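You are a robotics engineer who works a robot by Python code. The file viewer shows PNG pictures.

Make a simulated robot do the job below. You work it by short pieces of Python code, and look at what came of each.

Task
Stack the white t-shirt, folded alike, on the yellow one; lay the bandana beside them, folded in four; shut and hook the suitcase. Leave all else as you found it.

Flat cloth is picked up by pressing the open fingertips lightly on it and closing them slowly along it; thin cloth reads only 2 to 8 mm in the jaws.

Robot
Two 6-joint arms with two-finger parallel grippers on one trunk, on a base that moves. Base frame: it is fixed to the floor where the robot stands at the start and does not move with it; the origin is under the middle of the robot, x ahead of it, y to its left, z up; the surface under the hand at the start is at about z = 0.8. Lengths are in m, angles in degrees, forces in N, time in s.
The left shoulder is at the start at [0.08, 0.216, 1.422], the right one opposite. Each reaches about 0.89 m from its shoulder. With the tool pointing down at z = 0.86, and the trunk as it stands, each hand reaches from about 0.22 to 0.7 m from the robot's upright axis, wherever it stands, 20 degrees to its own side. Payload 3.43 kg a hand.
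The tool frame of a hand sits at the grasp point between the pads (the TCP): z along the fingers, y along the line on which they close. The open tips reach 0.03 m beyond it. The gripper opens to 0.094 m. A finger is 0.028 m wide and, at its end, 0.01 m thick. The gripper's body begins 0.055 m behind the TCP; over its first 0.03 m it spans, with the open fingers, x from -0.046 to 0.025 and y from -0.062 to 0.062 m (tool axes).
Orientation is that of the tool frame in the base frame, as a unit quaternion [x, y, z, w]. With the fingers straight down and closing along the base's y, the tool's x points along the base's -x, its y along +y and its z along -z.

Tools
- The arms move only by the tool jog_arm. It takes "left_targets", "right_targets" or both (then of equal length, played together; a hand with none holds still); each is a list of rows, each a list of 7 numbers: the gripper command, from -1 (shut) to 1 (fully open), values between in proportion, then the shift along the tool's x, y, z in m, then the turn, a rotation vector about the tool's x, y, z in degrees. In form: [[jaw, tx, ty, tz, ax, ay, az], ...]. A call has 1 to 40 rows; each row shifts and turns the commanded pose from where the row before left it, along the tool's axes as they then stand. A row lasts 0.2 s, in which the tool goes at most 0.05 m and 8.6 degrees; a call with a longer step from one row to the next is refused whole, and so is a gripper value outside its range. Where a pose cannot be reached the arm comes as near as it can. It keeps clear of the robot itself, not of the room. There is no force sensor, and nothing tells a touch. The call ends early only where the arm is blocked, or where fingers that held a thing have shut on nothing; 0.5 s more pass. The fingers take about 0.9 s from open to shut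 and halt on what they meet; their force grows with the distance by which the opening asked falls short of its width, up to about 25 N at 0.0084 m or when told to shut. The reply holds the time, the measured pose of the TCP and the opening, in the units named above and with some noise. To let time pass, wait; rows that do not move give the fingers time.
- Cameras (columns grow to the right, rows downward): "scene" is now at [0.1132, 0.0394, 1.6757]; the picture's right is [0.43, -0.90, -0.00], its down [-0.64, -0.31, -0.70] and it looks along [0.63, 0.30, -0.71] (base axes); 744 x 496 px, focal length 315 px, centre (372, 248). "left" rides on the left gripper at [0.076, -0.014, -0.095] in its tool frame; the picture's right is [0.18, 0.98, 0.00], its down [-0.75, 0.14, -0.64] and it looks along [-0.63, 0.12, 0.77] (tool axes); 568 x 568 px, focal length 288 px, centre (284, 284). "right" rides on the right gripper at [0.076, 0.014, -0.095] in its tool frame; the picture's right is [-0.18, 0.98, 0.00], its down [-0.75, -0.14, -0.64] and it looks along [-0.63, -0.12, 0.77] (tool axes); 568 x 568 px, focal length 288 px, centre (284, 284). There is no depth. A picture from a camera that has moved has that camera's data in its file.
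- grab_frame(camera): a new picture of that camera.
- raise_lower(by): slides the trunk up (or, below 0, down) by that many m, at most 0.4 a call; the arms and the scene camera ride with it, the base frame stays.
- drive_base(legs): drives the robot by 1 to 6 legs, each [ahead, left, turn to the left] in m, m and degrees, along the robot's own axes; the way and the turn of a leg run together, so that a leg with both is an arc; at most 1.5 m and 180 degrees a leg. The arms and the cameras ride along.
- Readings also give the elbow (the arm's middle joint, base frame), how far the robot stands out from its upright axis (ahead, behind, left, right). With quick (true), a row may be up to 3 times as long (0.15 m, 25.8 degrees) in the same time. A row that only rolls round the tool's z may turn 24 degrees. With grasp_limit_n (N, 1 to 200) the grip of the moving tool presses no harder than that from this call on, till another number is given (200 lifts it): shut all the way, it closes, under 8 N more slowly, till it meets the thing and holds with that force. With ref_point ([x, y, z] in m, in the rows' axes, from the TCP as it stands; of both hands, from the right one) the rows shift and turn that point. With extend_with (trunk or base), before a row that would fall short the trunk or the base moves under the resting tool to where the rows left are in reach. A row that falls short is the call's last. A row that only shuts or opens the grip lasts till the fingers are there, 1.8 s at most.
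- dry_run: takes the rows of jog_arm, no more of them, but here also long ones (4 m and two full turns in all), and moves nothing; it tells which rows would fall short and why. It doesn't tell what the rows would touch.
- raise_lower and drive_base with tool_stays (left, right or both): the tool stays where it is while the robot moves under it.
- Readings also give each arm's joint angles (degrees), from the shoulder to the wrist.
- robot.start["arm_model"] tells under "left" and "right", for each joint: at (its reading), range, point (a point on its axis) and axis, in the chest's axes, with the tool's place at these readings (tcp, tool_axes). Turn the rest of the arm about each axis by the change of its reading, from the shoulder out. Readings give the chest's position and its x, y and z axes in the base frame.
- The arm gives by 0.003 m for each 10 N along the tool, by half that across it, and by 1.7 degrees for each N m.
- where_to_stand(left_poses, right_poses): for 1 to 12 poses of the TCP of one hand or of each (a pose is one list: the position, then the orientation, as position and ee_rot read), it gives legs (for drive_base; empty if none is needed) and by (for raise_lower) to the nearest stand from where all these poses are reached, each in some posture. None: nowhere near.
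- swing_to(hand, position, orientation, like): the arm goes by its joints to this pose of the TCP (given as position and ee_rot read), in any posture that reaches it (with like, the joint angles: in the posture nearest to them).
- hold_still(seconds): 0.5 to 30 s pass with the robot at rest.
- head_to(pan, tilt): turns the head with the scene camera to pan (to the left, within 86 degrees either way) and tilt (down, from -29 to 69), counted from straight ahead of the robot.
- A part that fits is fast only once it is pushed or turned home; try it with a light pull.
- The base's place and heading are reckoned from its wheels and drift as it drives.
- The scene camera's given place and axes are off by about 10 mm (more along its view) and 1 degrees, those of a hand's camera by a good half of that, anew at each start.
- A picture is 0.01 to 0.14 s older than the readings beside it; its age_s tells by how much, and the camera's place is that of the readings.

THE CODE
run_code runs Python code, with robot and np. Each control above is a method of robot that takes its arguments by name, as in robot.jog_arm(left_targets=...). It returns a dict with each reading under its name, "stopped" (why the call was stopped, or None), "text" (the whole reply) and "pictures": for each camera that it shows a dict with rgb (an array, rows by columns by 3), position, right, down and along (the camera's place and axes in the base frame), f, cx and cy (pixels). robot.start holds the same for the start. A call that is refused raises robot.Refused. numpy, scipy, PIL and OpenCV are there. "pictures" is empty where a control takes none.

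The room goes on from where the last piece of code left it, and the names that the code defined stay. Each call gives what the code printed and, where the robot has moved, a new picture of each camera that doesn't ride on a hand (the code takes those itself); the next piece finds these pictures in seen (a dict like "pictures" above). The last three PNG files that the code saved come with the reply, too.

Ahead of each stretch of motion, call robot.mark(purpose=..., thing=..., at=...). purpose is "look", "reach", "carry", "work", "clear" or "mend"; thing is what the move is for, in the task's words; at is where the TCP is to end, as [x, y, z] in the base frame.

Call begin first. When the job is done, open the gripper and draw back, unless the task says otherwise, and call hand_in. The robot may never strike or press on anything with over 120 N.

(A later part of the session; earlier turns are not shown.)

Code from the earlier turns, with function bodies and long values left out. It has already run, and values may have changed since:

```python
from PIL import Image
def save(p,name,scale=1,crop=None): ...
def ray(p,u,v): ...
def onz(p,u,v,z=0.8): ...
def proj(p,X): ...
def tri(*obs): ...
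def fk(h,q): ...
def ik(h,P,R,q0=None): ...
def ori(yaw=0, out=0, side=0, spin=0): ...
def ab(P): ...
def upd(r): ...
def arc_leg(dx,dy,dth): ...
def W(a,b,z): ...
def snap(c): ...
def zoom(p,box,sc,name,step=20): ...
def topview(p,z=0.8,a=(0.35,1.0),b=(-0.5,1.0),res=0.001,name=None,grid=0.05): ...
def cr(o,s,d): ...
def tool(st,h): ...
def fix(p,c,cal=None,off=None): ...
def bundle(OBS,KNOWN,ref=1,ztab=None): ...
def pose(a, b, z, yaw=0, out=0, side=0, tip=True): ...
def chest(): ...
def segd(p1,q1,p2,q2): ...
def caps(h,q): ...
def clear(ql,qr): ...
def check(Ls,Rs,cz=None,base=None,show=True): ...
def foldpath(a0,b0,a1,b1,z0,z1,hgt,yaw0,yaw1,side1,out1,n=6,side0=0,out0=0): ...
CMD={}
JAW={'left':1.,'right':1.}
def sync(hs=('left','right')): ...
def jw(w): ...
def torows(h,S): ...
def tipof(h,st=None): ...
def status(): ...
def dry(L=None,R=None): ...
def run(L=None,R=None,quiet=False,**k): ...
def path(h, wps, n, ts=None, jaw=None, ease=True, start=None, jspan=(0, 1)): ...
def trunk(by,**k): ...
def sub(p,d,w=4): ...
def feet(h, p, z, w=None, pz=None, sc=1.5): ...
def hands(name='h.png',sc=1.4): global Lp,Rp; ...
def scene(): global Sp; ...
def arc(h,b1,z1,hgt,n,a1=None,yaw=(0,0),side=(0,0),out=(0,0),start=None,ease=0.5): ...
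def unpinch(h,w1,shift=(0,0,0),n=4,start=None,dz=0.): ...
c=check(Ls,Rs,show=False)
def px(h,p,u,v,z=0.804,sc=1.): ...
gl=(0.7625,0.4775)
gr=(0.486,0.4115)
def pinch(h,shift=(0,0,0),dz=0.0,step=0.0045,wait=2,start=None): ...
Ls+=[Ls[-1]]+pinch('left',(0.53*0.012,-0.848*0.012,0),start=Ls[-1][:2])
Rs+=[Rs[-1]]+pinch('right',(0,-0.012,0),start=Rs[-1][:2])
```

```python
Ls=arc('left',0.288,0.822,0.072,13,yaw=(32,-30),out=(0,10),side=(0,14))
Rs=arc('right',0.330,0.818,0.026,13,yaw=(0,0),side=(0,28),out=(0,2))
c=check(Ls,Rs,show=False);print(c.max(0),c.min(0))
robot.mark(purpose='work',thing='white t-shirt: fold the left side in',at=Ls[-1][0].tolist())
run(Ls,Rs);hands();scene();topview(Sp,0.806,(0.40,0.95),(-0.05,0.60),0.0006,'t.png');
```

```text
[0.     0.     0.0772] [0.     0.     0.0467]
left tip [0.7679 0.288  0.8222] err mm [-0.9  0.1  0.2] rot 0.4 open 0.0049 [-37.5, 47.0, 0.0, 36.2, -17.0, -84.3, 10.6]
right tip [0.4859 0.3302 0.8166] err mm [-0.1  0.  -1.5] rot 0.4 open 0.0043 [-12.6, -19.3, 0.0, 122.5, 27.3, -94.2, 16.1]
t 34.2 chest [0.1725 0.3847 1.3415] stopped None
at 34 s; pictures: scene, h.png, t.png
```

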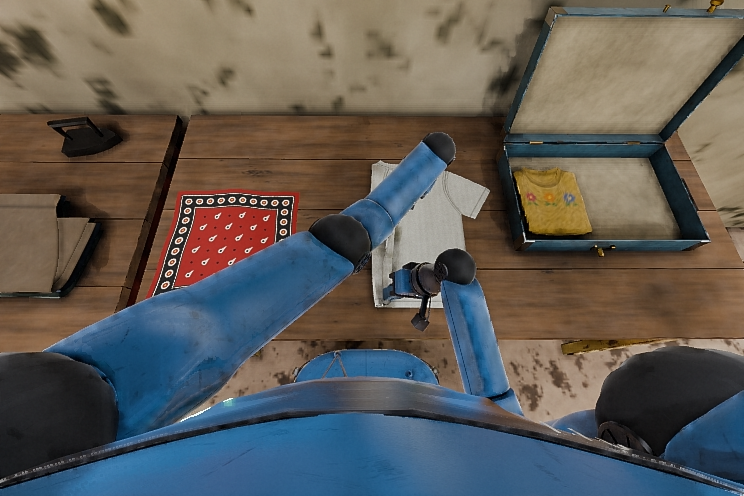

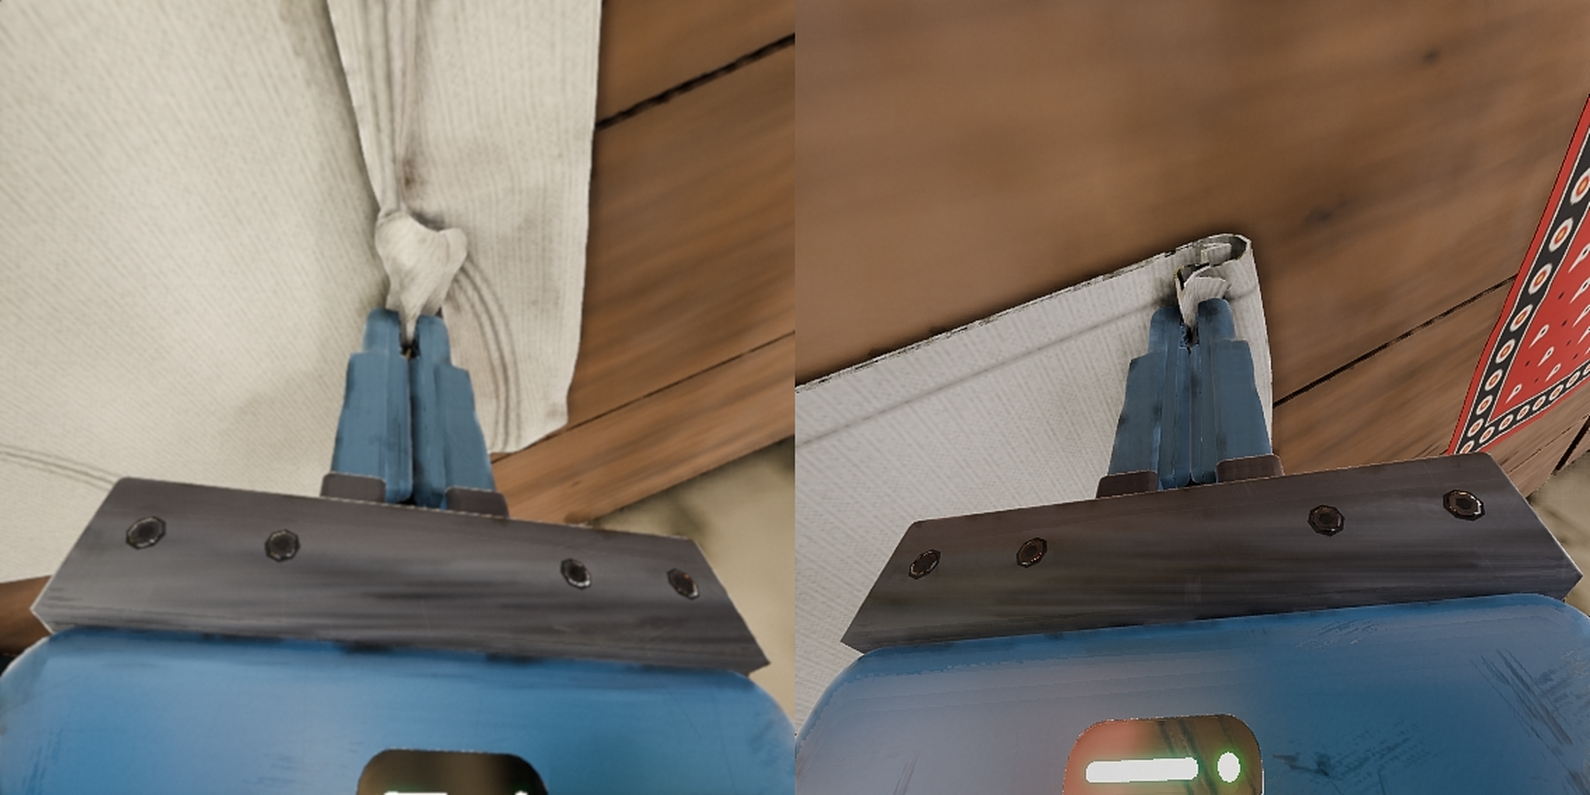

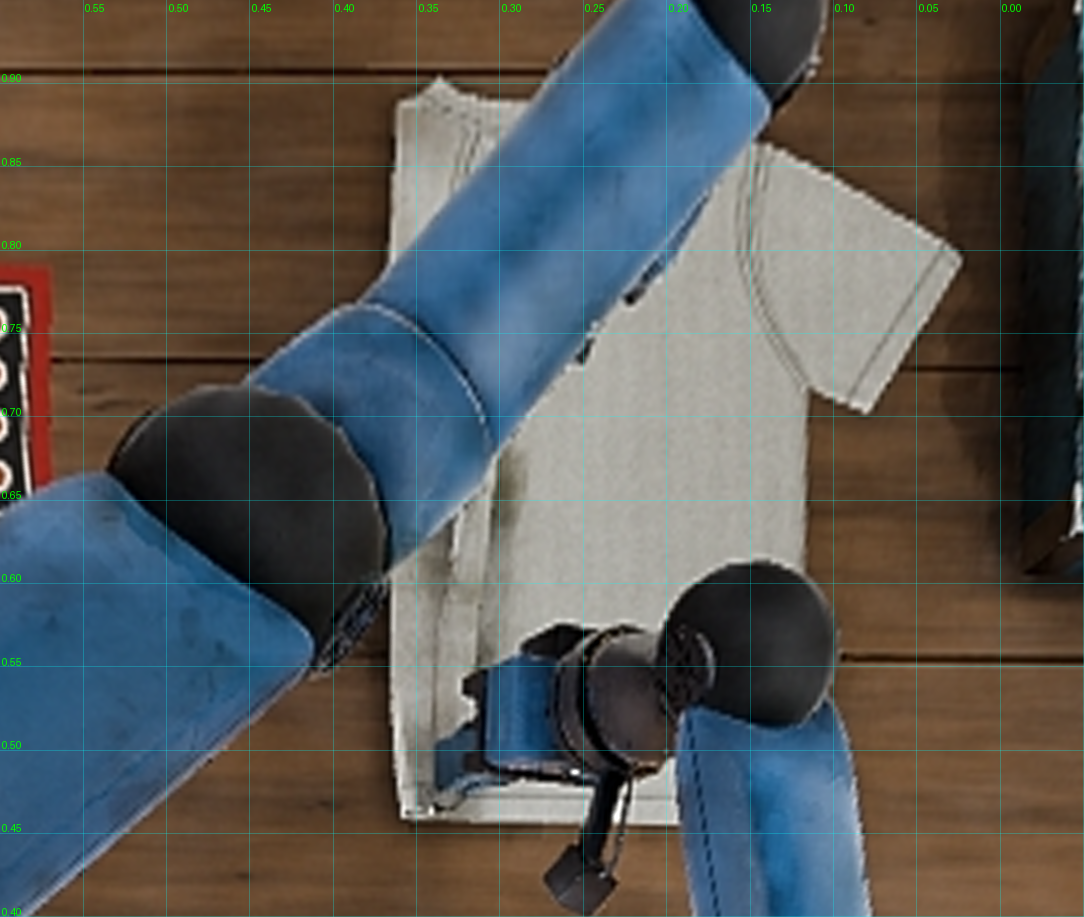

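```python
robot.mark(purpose='clear',thing='white t-shirt',at=pose(0.769,0.288,0.832,-30)[0].tolist())
Ls=path('left',[pose(0.769,0.286,0.83,-30,8,8)],5,jaw=jw(0.06),jspan=(0,.7))
Rs=path('right',[pose(0.486,0.327,0.828,0,2,14)],5,jaw=jw(0.06),jspan=(0,.7))
run(Ls,Rs);hands();scene();topview(Sp,0.806,(0.40,0.95),(-0.05,0.60),0.0006,'t.png');
```

```text
left tip [0.7682 0.2859 0.8299] err mm [-0.7 -0.  -0.1] rot 0.3 open 0.0597 [-35.4, 43.9, 0.0, 44.7, -11.0, -86.7, 6.5]
right tip [0.4865 0.3269 0.8271] err mm [ 0.5 -0.2 -0.9] rot 0.2 open 0.0602 [-24.0, -15.8, 0.0, 125.5, 12.5, -101.8, 26.8]
t 35.7 chest [0.1725 0.385  1.3415] stopped None
at 36 s; pictures: scene, h.png, t.png
```

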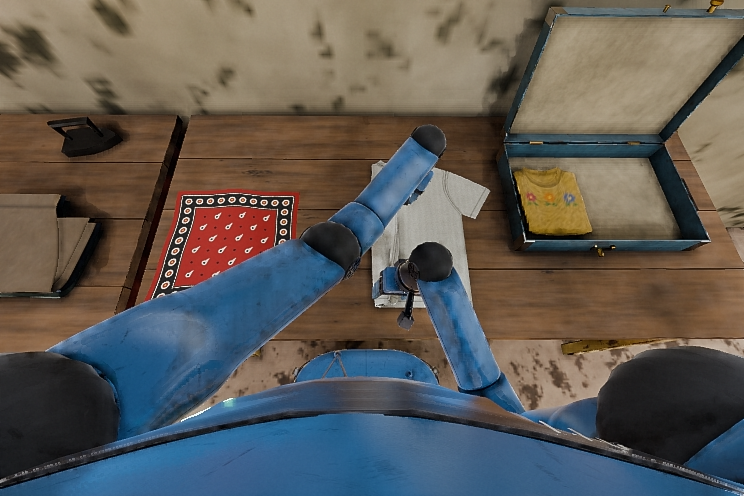

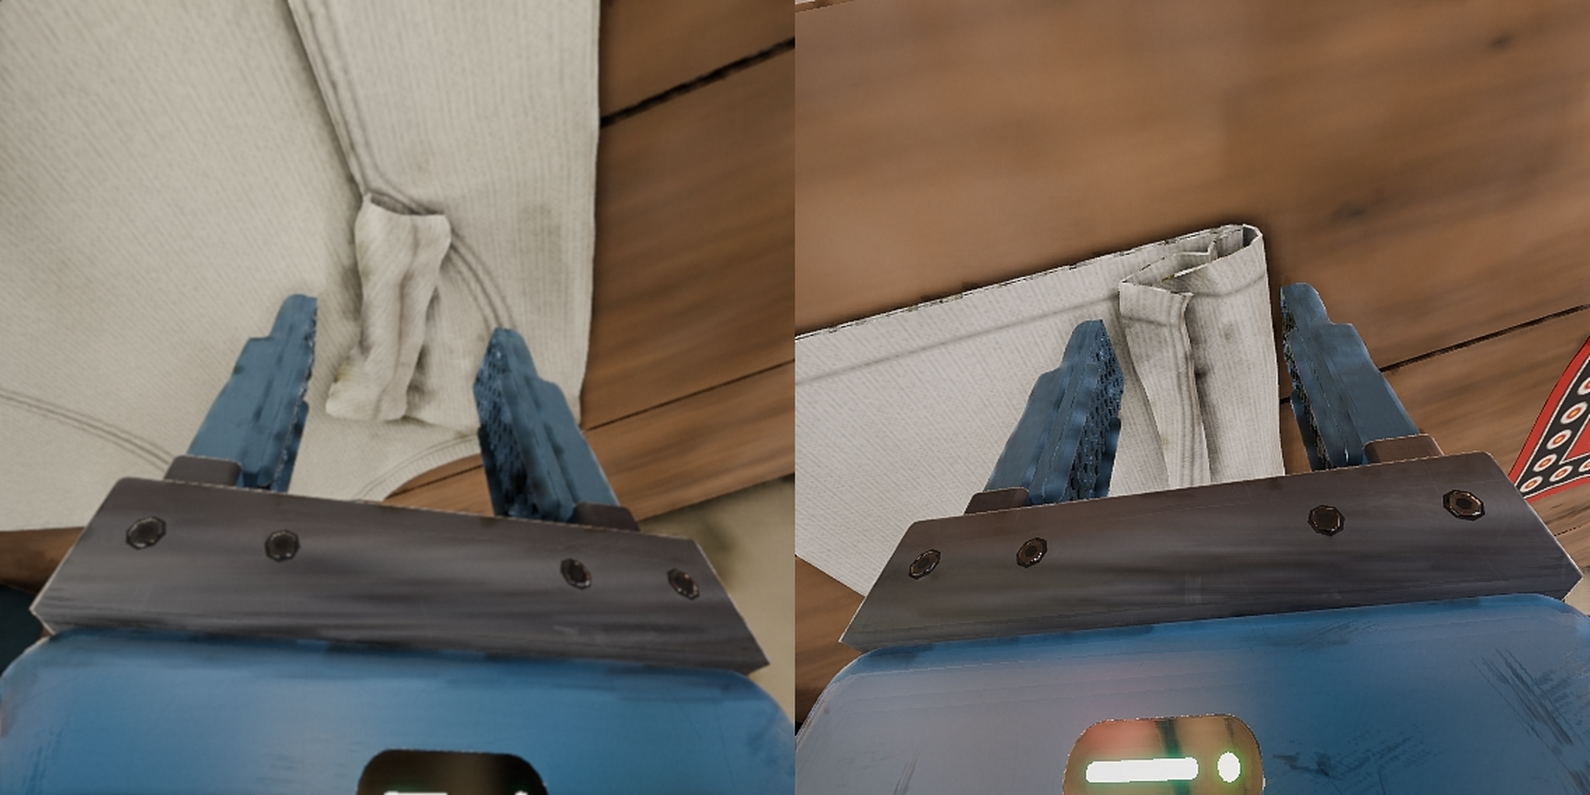

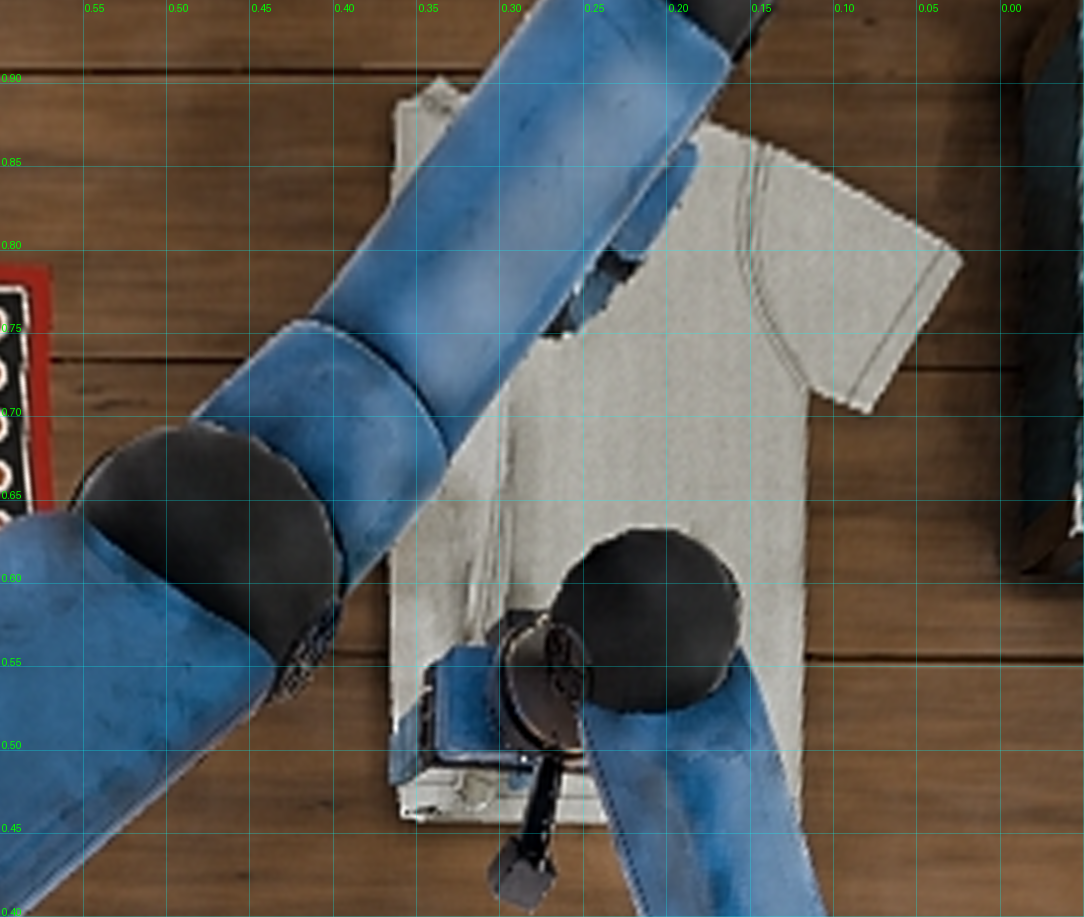

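```python
for z in(0.81,0.818):
    print('R',[px('right',Rp,u-795,v,z,1.4) for u,v in((1190,295),(1120,287),(1262,232),(1205,480),(1168,480))])
    print('L',[px('left',Lp,u,v,z,1.4) for u,v in((447,216),(405,415),(362,200),(327,410),(595,250))])
zoom(Lp,(190,110,400,330),4.5,'a.png');zoom(Rp,(190,140,400,360),4.5,'b.png')
```

```text
R [array([0.4811, 0.3317, 0.81  ]), array([0.4703, 0.307 , 0.81  ]), array([0.465 , 0.3625, 0.81  ]), array([0.5941, 0.3191, 0.81  ]), array([0.5839, 0.2994, 0.81  ])]
L [array([0.739 , 0.3171, 0.81  ]), array([0.8278, 0.2725, 0.81  ]), array([0.7231, 0.292 , 0.81  ]), array([0.8052, 0.2397, 0.81  ]), array([0.7749, 0.3698, 0.81  ])]
R [array([0.477 , 0.3305, 0.818 ]), array([0.4667, 0.3072, 0.818 ]), array([0.4618, 0.3595, 0.818 ]), array([0.5836, 0.3185, 0.818 ]), array([0.5739, 0.3   , 0.818 ])]
L [array([0.7353, 0.3159, 0.818 ]), array([0.8189, 0.2739, 0.818 ]), array([0.7203, 0.2922, 0.818 ]), array([0.7977, 0.2429, 0.818 ]), array([0.7691, 0.3654, 0.818 ])]
at 36 s; pictures: a.png, b.png
```

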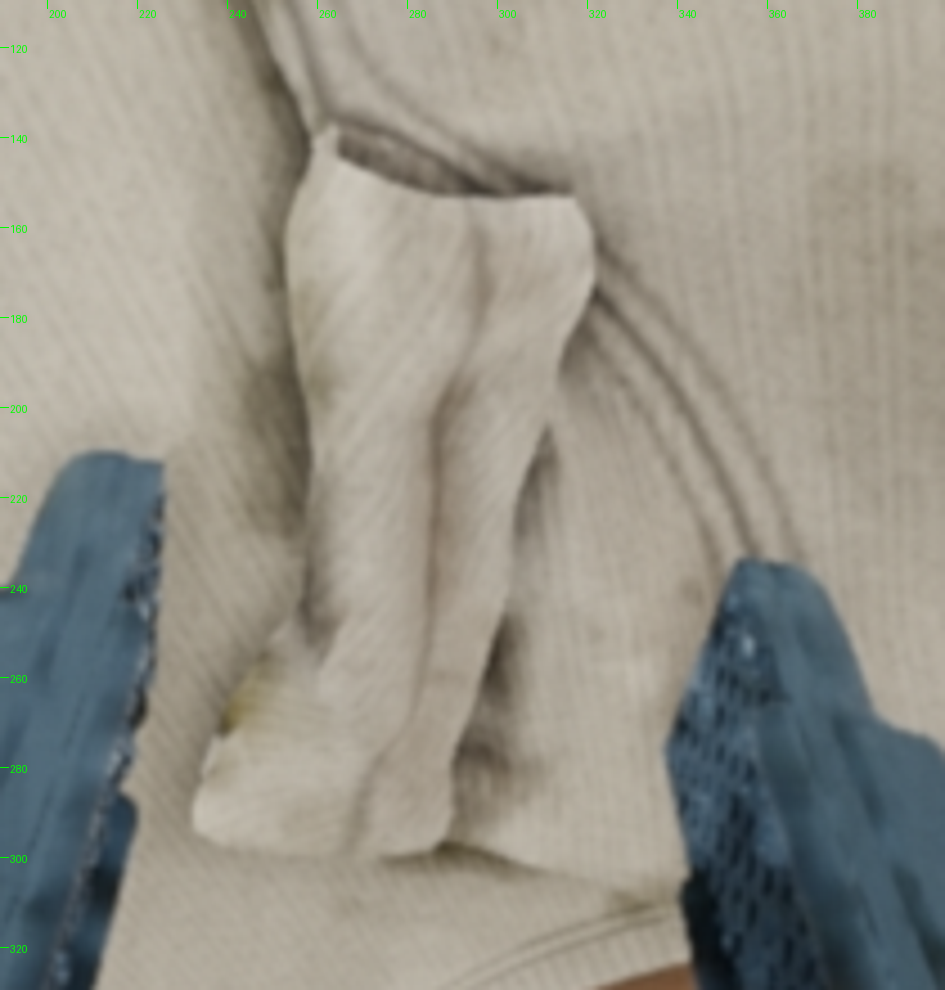

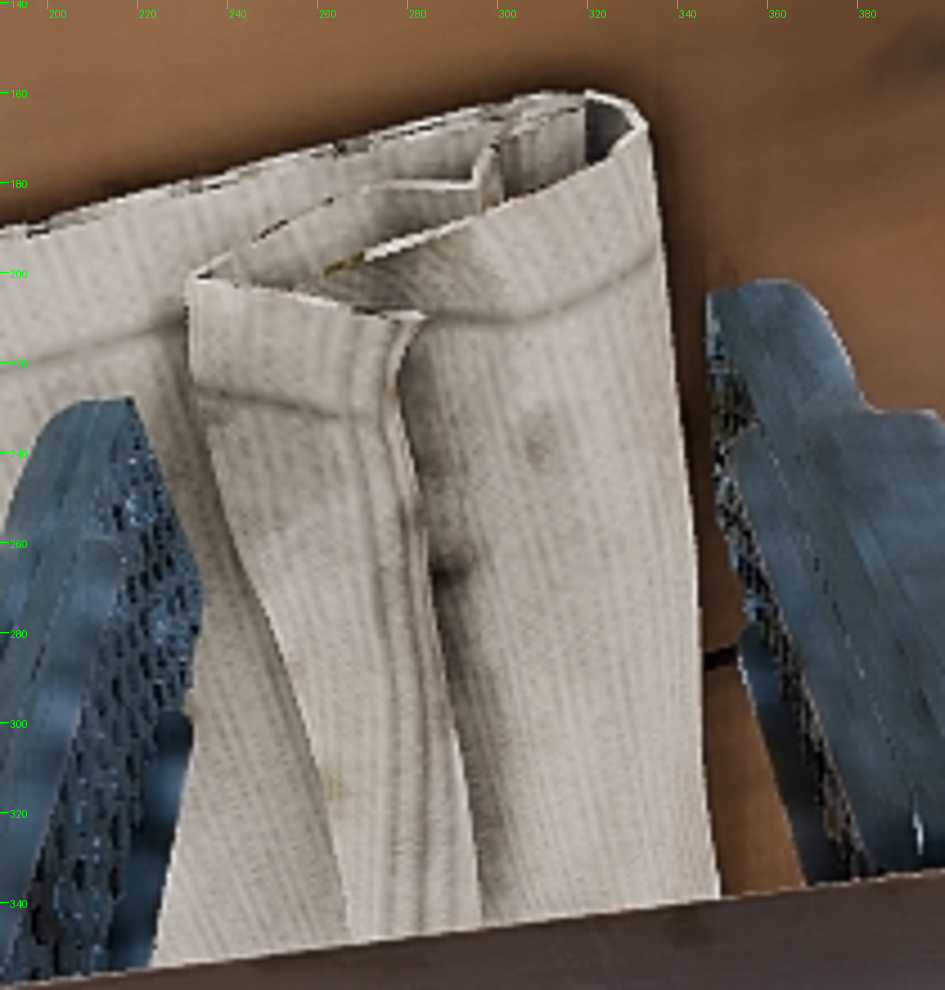

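```python
o=(10.4,-6)
Ls=path('left',[pose(0.772,0.292,0.8135,-30,*o),pose(0.752,0.258,0.811,-30,*o),pose(0.735,0.228,0.811,-30,*o),pose(0.725,0.215,0.84,-30,*o)],11,ts=[.3,.55,.78,1])
Rs=path('right',[pose(0.492,0.318,0.8135,0),pose(0.492,0.283,0.8105,0),pose(0.492,0.25,0.810,0),pose(0.492,0.235,0.84,0,4)],11,ts=[.3,.55,.78,1])
c=check(Ls,Rs,show=False);print(c.max(0),c.min(0))
robot.mark(purpose='work',thing='white t-shirt: smooth the folded flap',at=Ls[-1][0].tolist())
if c[:,2].min()>0.012 and c[:,:2].max()<2:
    run(Ls,Rs);hands();scene();topview(Sp,0.806,(0.40,0.95),(-0.05,0.60),0.0006,'t.png');
```

```text
[0.     0.     0.0486] [0.    0.    0.028]
left tip [0.7232 0.2152 0.8399] err mm [-1.9  0.2 -0.1] rot 0.3 open 0.0597 [-39.8, 35.2, 0.0, 62.0, -2.0, -85.2, 9.2]
right tip [0.4919 0.2353 0.8378] err mm [ 0.1  0.1 -2.2] rot 0.6 open 0.0602 [-16.2, -17.3, 0.0, 129.9, -0.6, -109.0, 15.4]
t 38.4 chest [0.1723 0.3849 1.3415] stopped None
at 38 s; pictures: scene, h.png, t.png
```

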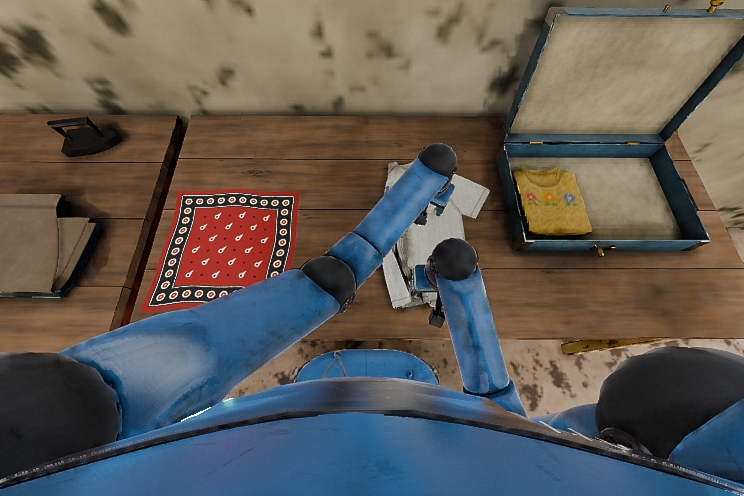

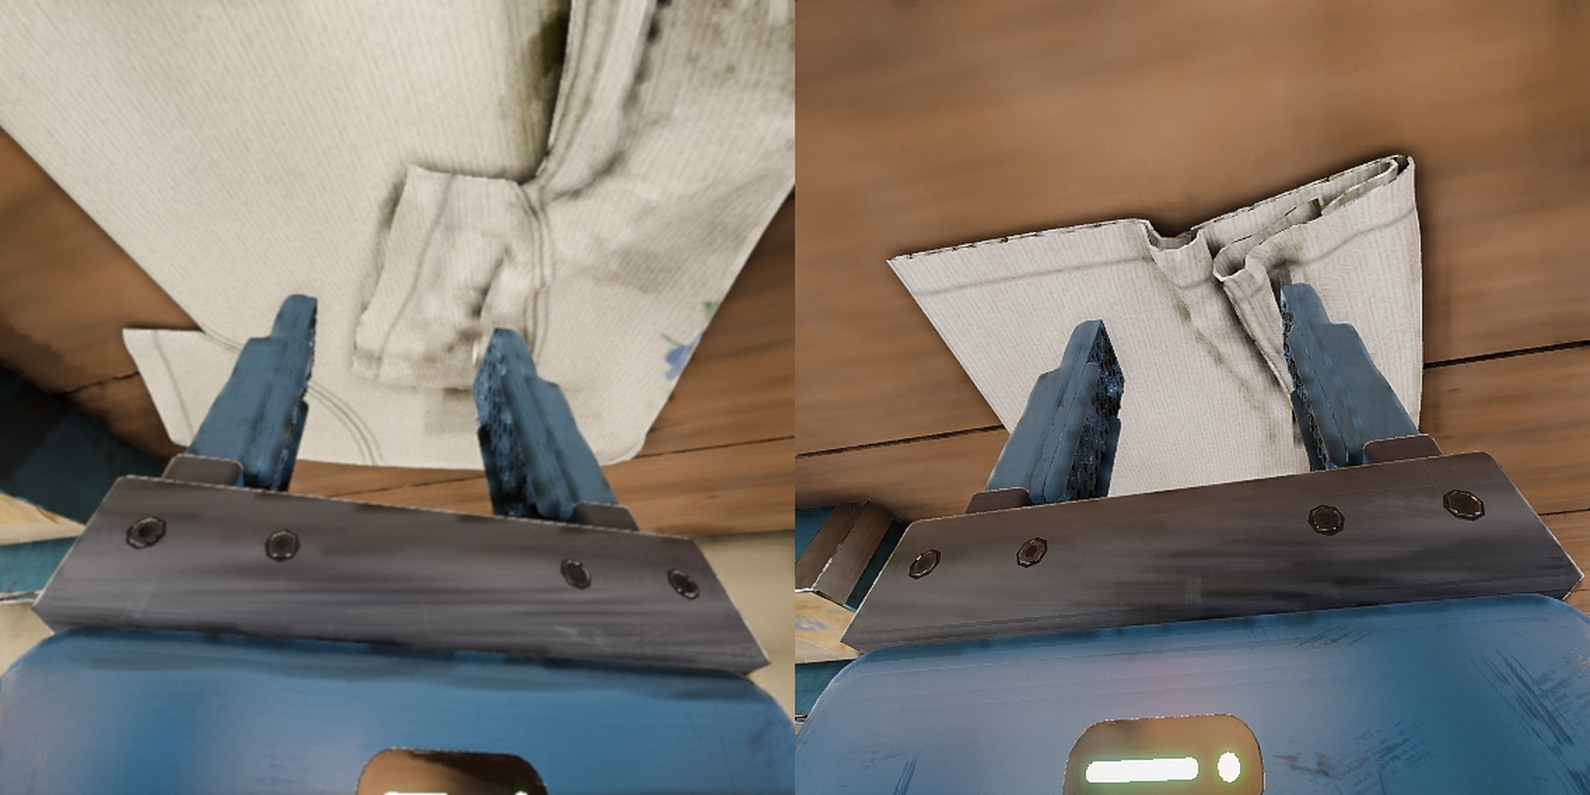

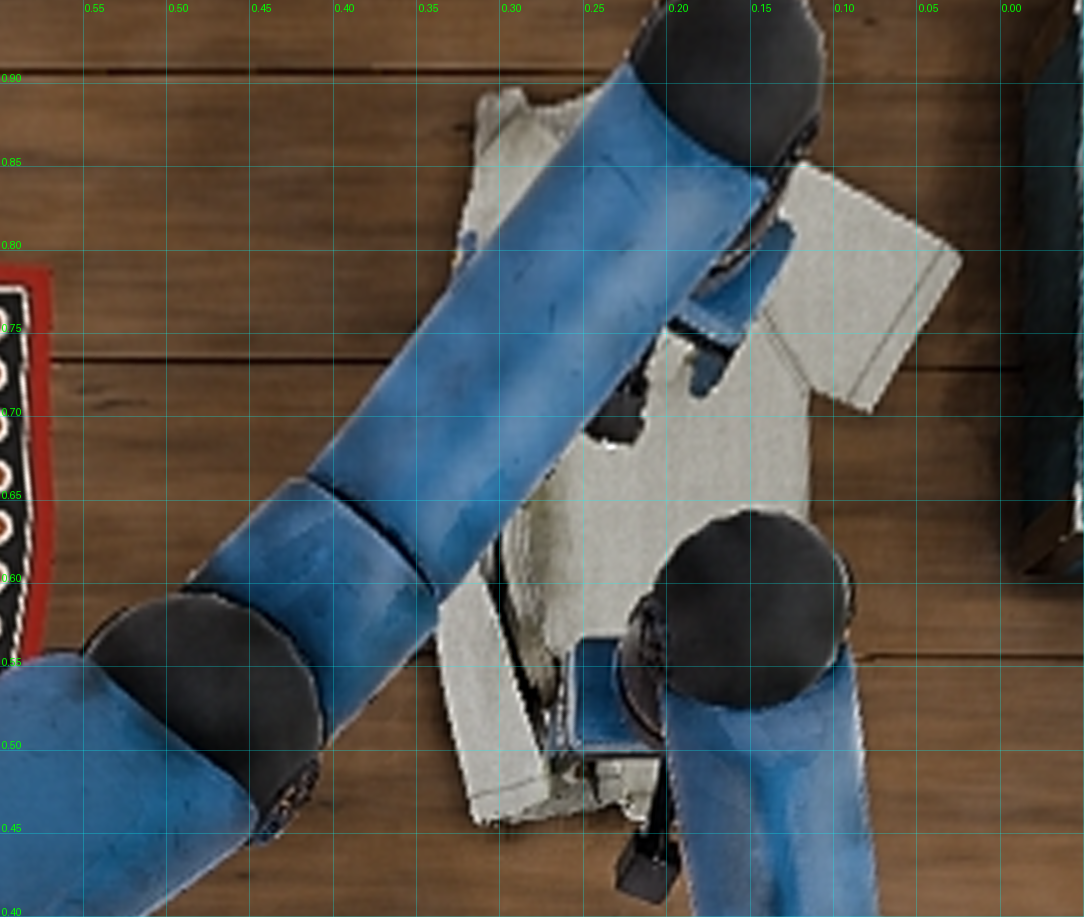

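```python
a=topview(fix(Lp,'left'),0.807,(0.42,0.93),(0.05,0.42),0.0005,'a.png')
b=topview(fix(Rp,'right'),0.807,(0.42,0.93),(0.05,0.42),0.0005,'b.png')
Image.fromarray(np.hstack([np.array(Image.open('a.png')),np.array(Image.open('b.png'))])).save('t.png')
zoom(Lp,(220,0,568,350),3.2,'a.png');zoom(Rp,(200,90,470,360),4,'b.png')
```

```text
at 38 s; pictures: t.png, a.png, b.png
```

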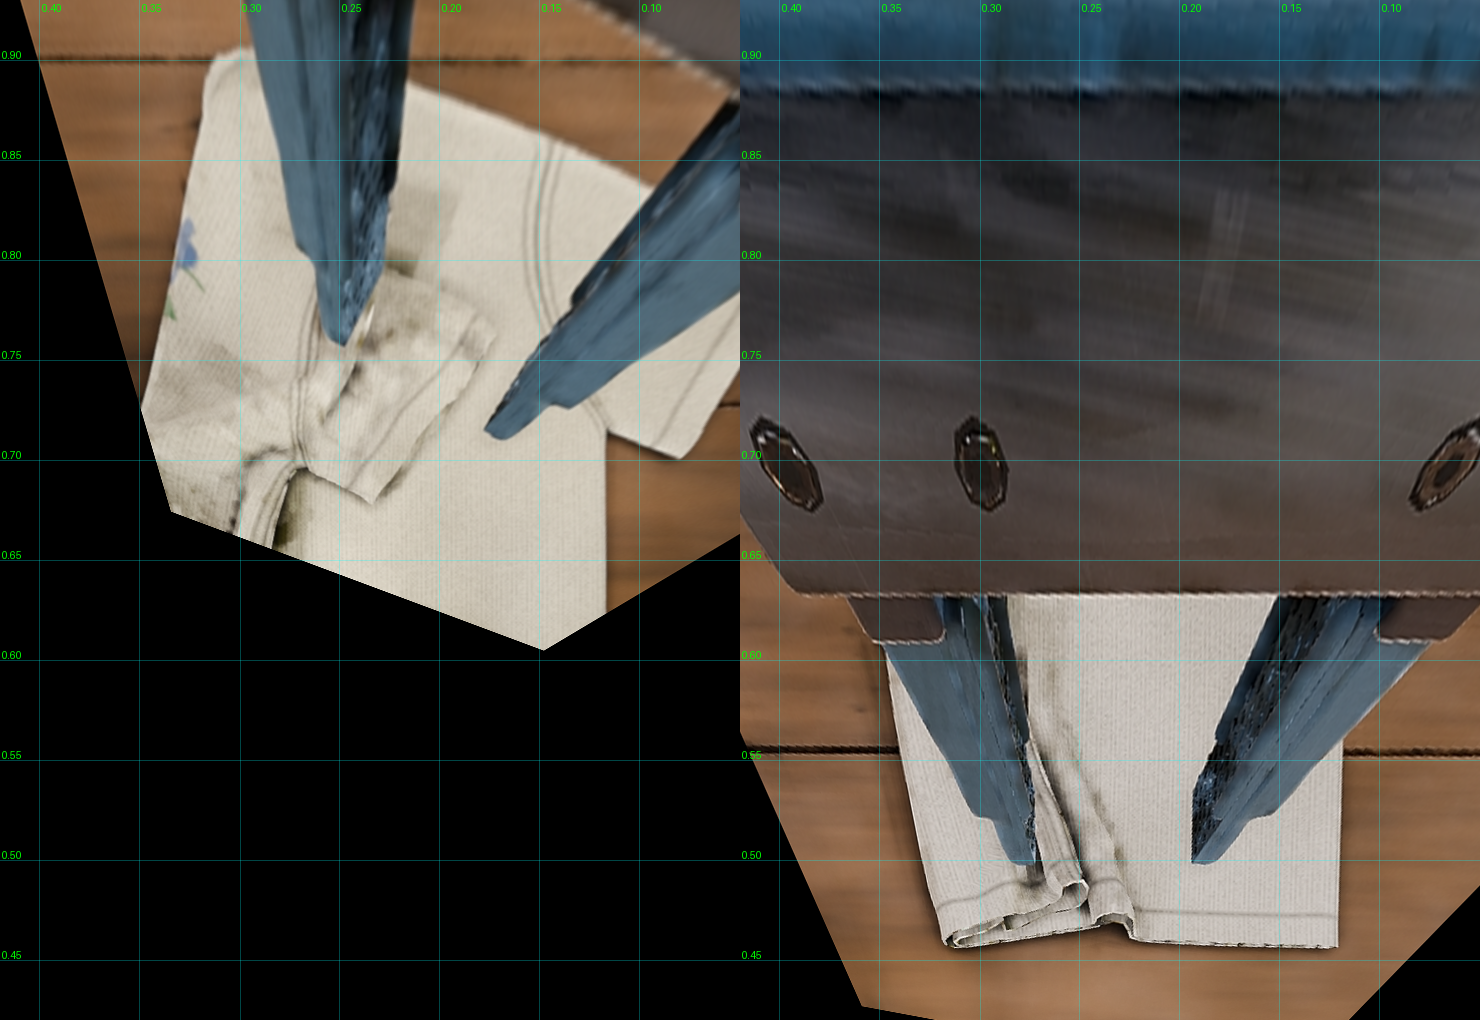

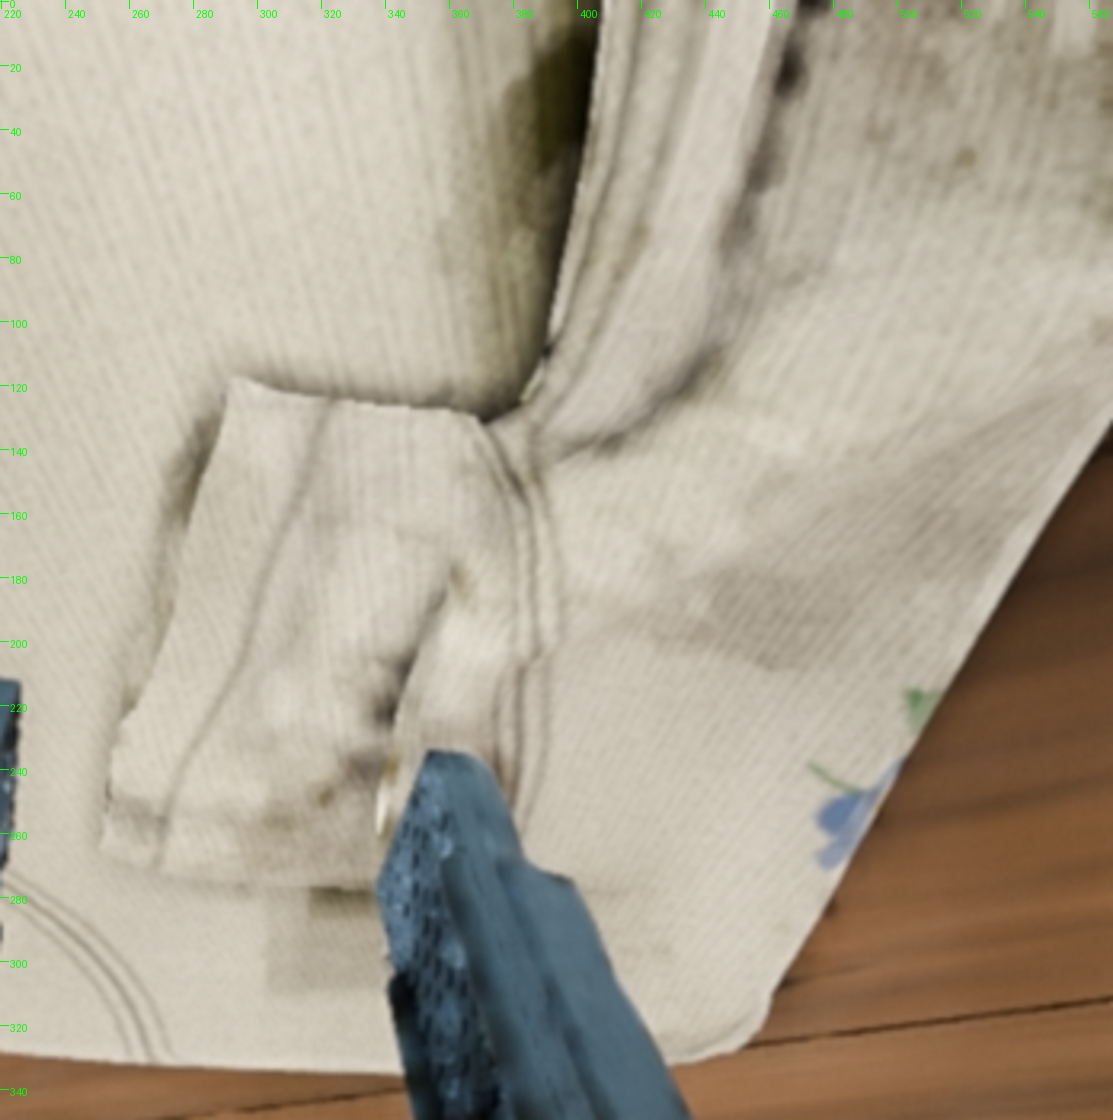

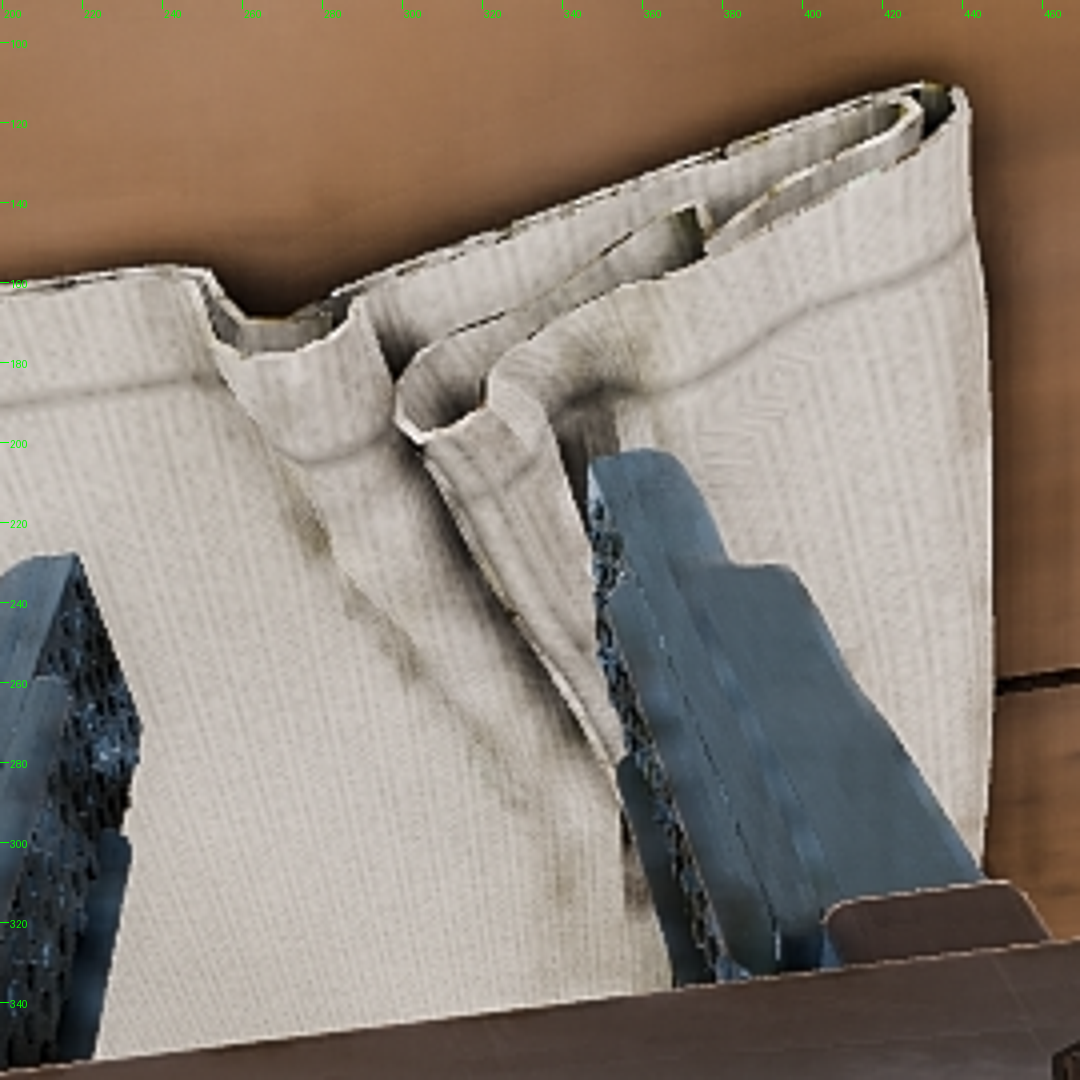

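```python
oL=(8,-6)
Ls=path('left',[pose(0.742,0.220,0.828,-36,*oL)],5,jaw=jw(0.036),jspan=(0,.7))
Rs=path('right',[pose(0.505,0.262,0.834,10,0,0)],5,jaw=jw(0.03),jspan=(0,.7))
c=check(Ls,Rs,show=False);print(c.max(0),c.min(0))
check([pose(0.749,0.229,0.808,-36,*oL)],[pose(0.505,0.262,0.812,10)])
robot.mark(purpose='mend',thing='white t-shirt: grip the dragged flap again',at=pose(0.742,0.220,0.808,-36)[0].tolist())
R7=Rp;L7=Lp
if c[:,2].min()>0.008 and c[:,:2].max()<2:
    run(Ls,Rs);hands()
    Image.fromarray(np.hstack([feet('left',Lp,.809),feet('right',Rp,.813)])).save('h.png')
```

```text
[0.     0.     0.0458] [0.    0.    0.025]
0 [-37  40  47   0 -78   0] 0 [ -20  -12  121    0 -109   10] 0 clr 0.033
left tip [0.7405 0.2203 0.828 ] err mm [-1.5  0.4 -0. ] rot 0.3 open 0.0356 [-37.7, 39.2, 0.0, 53.1, 0.0, -82.1, 1.2]
right tip [0.5046 0.2625 0.832 ] err mm [-0.1  0.4 -2. ] rot 0.5 open 0.03 [-20.3, -11.5, 0.0, 124.1, 0.3, -113.0, 10.2]
t 39.9 chest [0.1725 0.3852 1.3415] stopped None
at 40 s; pictures: scene, h.png
```

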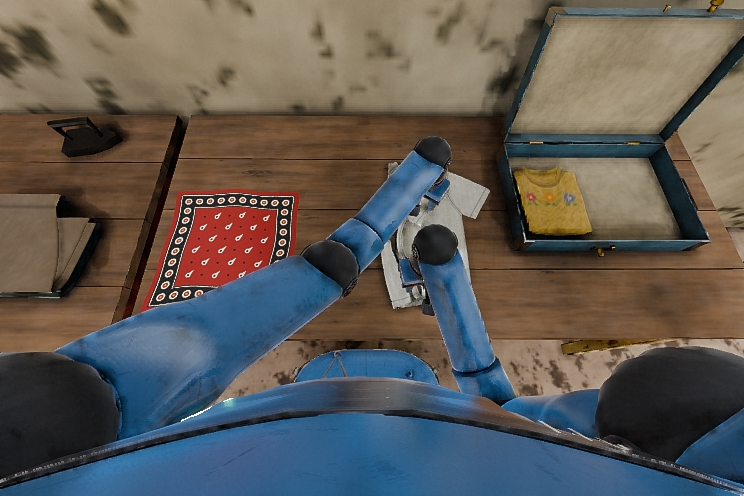

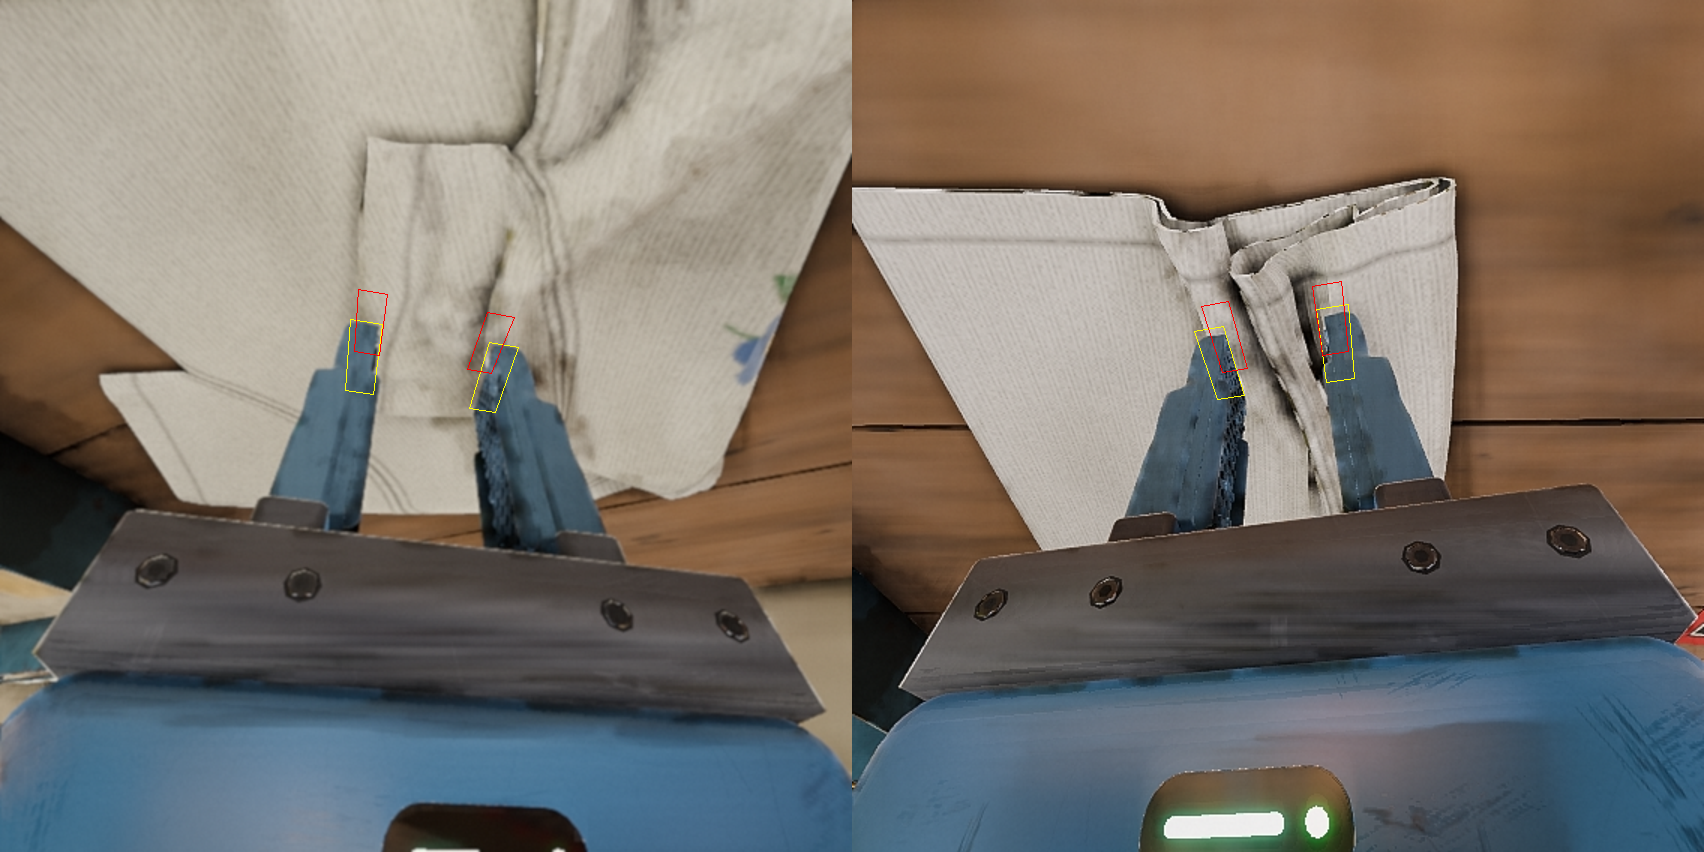

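```python
def t2(h,p1,u1,p2,u2):
    X_,e=tri((fix(p1,h),*u1),(fix(p2,h),*u2));print(ab(X_),e)
t2('right',R7,(306.3,200),Rp,(262,184));t2('right',R7,(267.5,179),Rp,(218.7,154.7));t2('right',R7,(441,112),Rp,((1454-852)/1.5,180/1.5));t2('right',R7,(374,141),Rp,((1358-852)/1.5,206/1.5))
t2('left',L7,(292.8,118),Lp,(368/1.5,138/1.5));t2('left',L7,(220+487/3.2,423/3.2),Lp,(513/1.5,149/1.5))
zoom(Rp,(190,100,400,330),4.5,'b.png')
```

```text
[0.4827 0.2508 0.8194] [array([ 2.2, -2. ]), array([-2.6,  1.8])]
[0.4684 0.2324 0.819 ] [array([ 0.8, -1. ]), array([-1.1,  0.9])]
[0.4571 0.3174 0.809 ] [array([ 0.6, -0.4]), array([-0.6,  0.4])]
[0.4653 0.2886 0.8045] [array([ 1.8, -1.4]), array([-1.9,  1.2])]
[0.6748 0.2356 0.8159] [array([-0. ,  0.1]), array([ 0. , -0.1])]
[0.6946 0.2668 0.8107] [array([ 0.2, -0.2]), array([-0.2,  0.2])]
at 40 s; pictures: b.png
```

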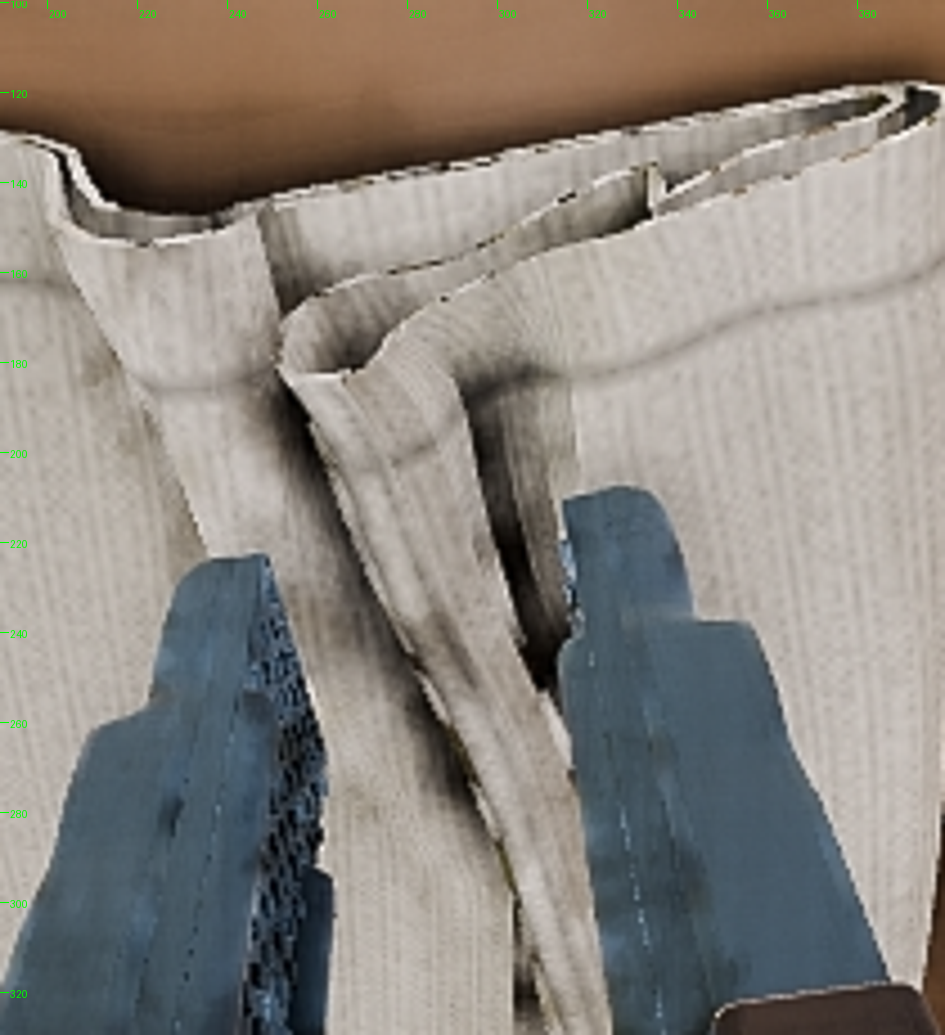

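```python
Ls=path('left',[pose(0.744,0.222,0.808,-36,*oL)],4)
Rs=path('right',[pose(0.507,0.266,0.8135,15)],4)
Ls+=pinch('left',(0.594*0.012,0.805*0.012,0),start=Ls[-1][:2]);Rs+=[Rs[-1]]+pinch('right',(0,0.002,0),start=Rs[-1][:2])
print(len(Ls),len(Rs))
run(Ls,Rs);hands()
```

```text
12 12
left tip [0.7497 0.2316 0.8088] err mm [-1.5  0.1  0.8] rot 0.4 open 0.0043 [-36.2, 39.8, 0.0, 48.4, 0.2, -78.0, -0.3]
right tip [0.5067 0.2685 0.8119] err mm [-0.3  0.5 -1.6] rot 0.3 open 0.0027 [-21.5, -11.8, 0.0, 120.7, 0.0, -109.0, 6.0]
t 42.7 chest [0.1719 0.385  1.3415] stopped None
at 43 s; pictures: scene, h.png
```

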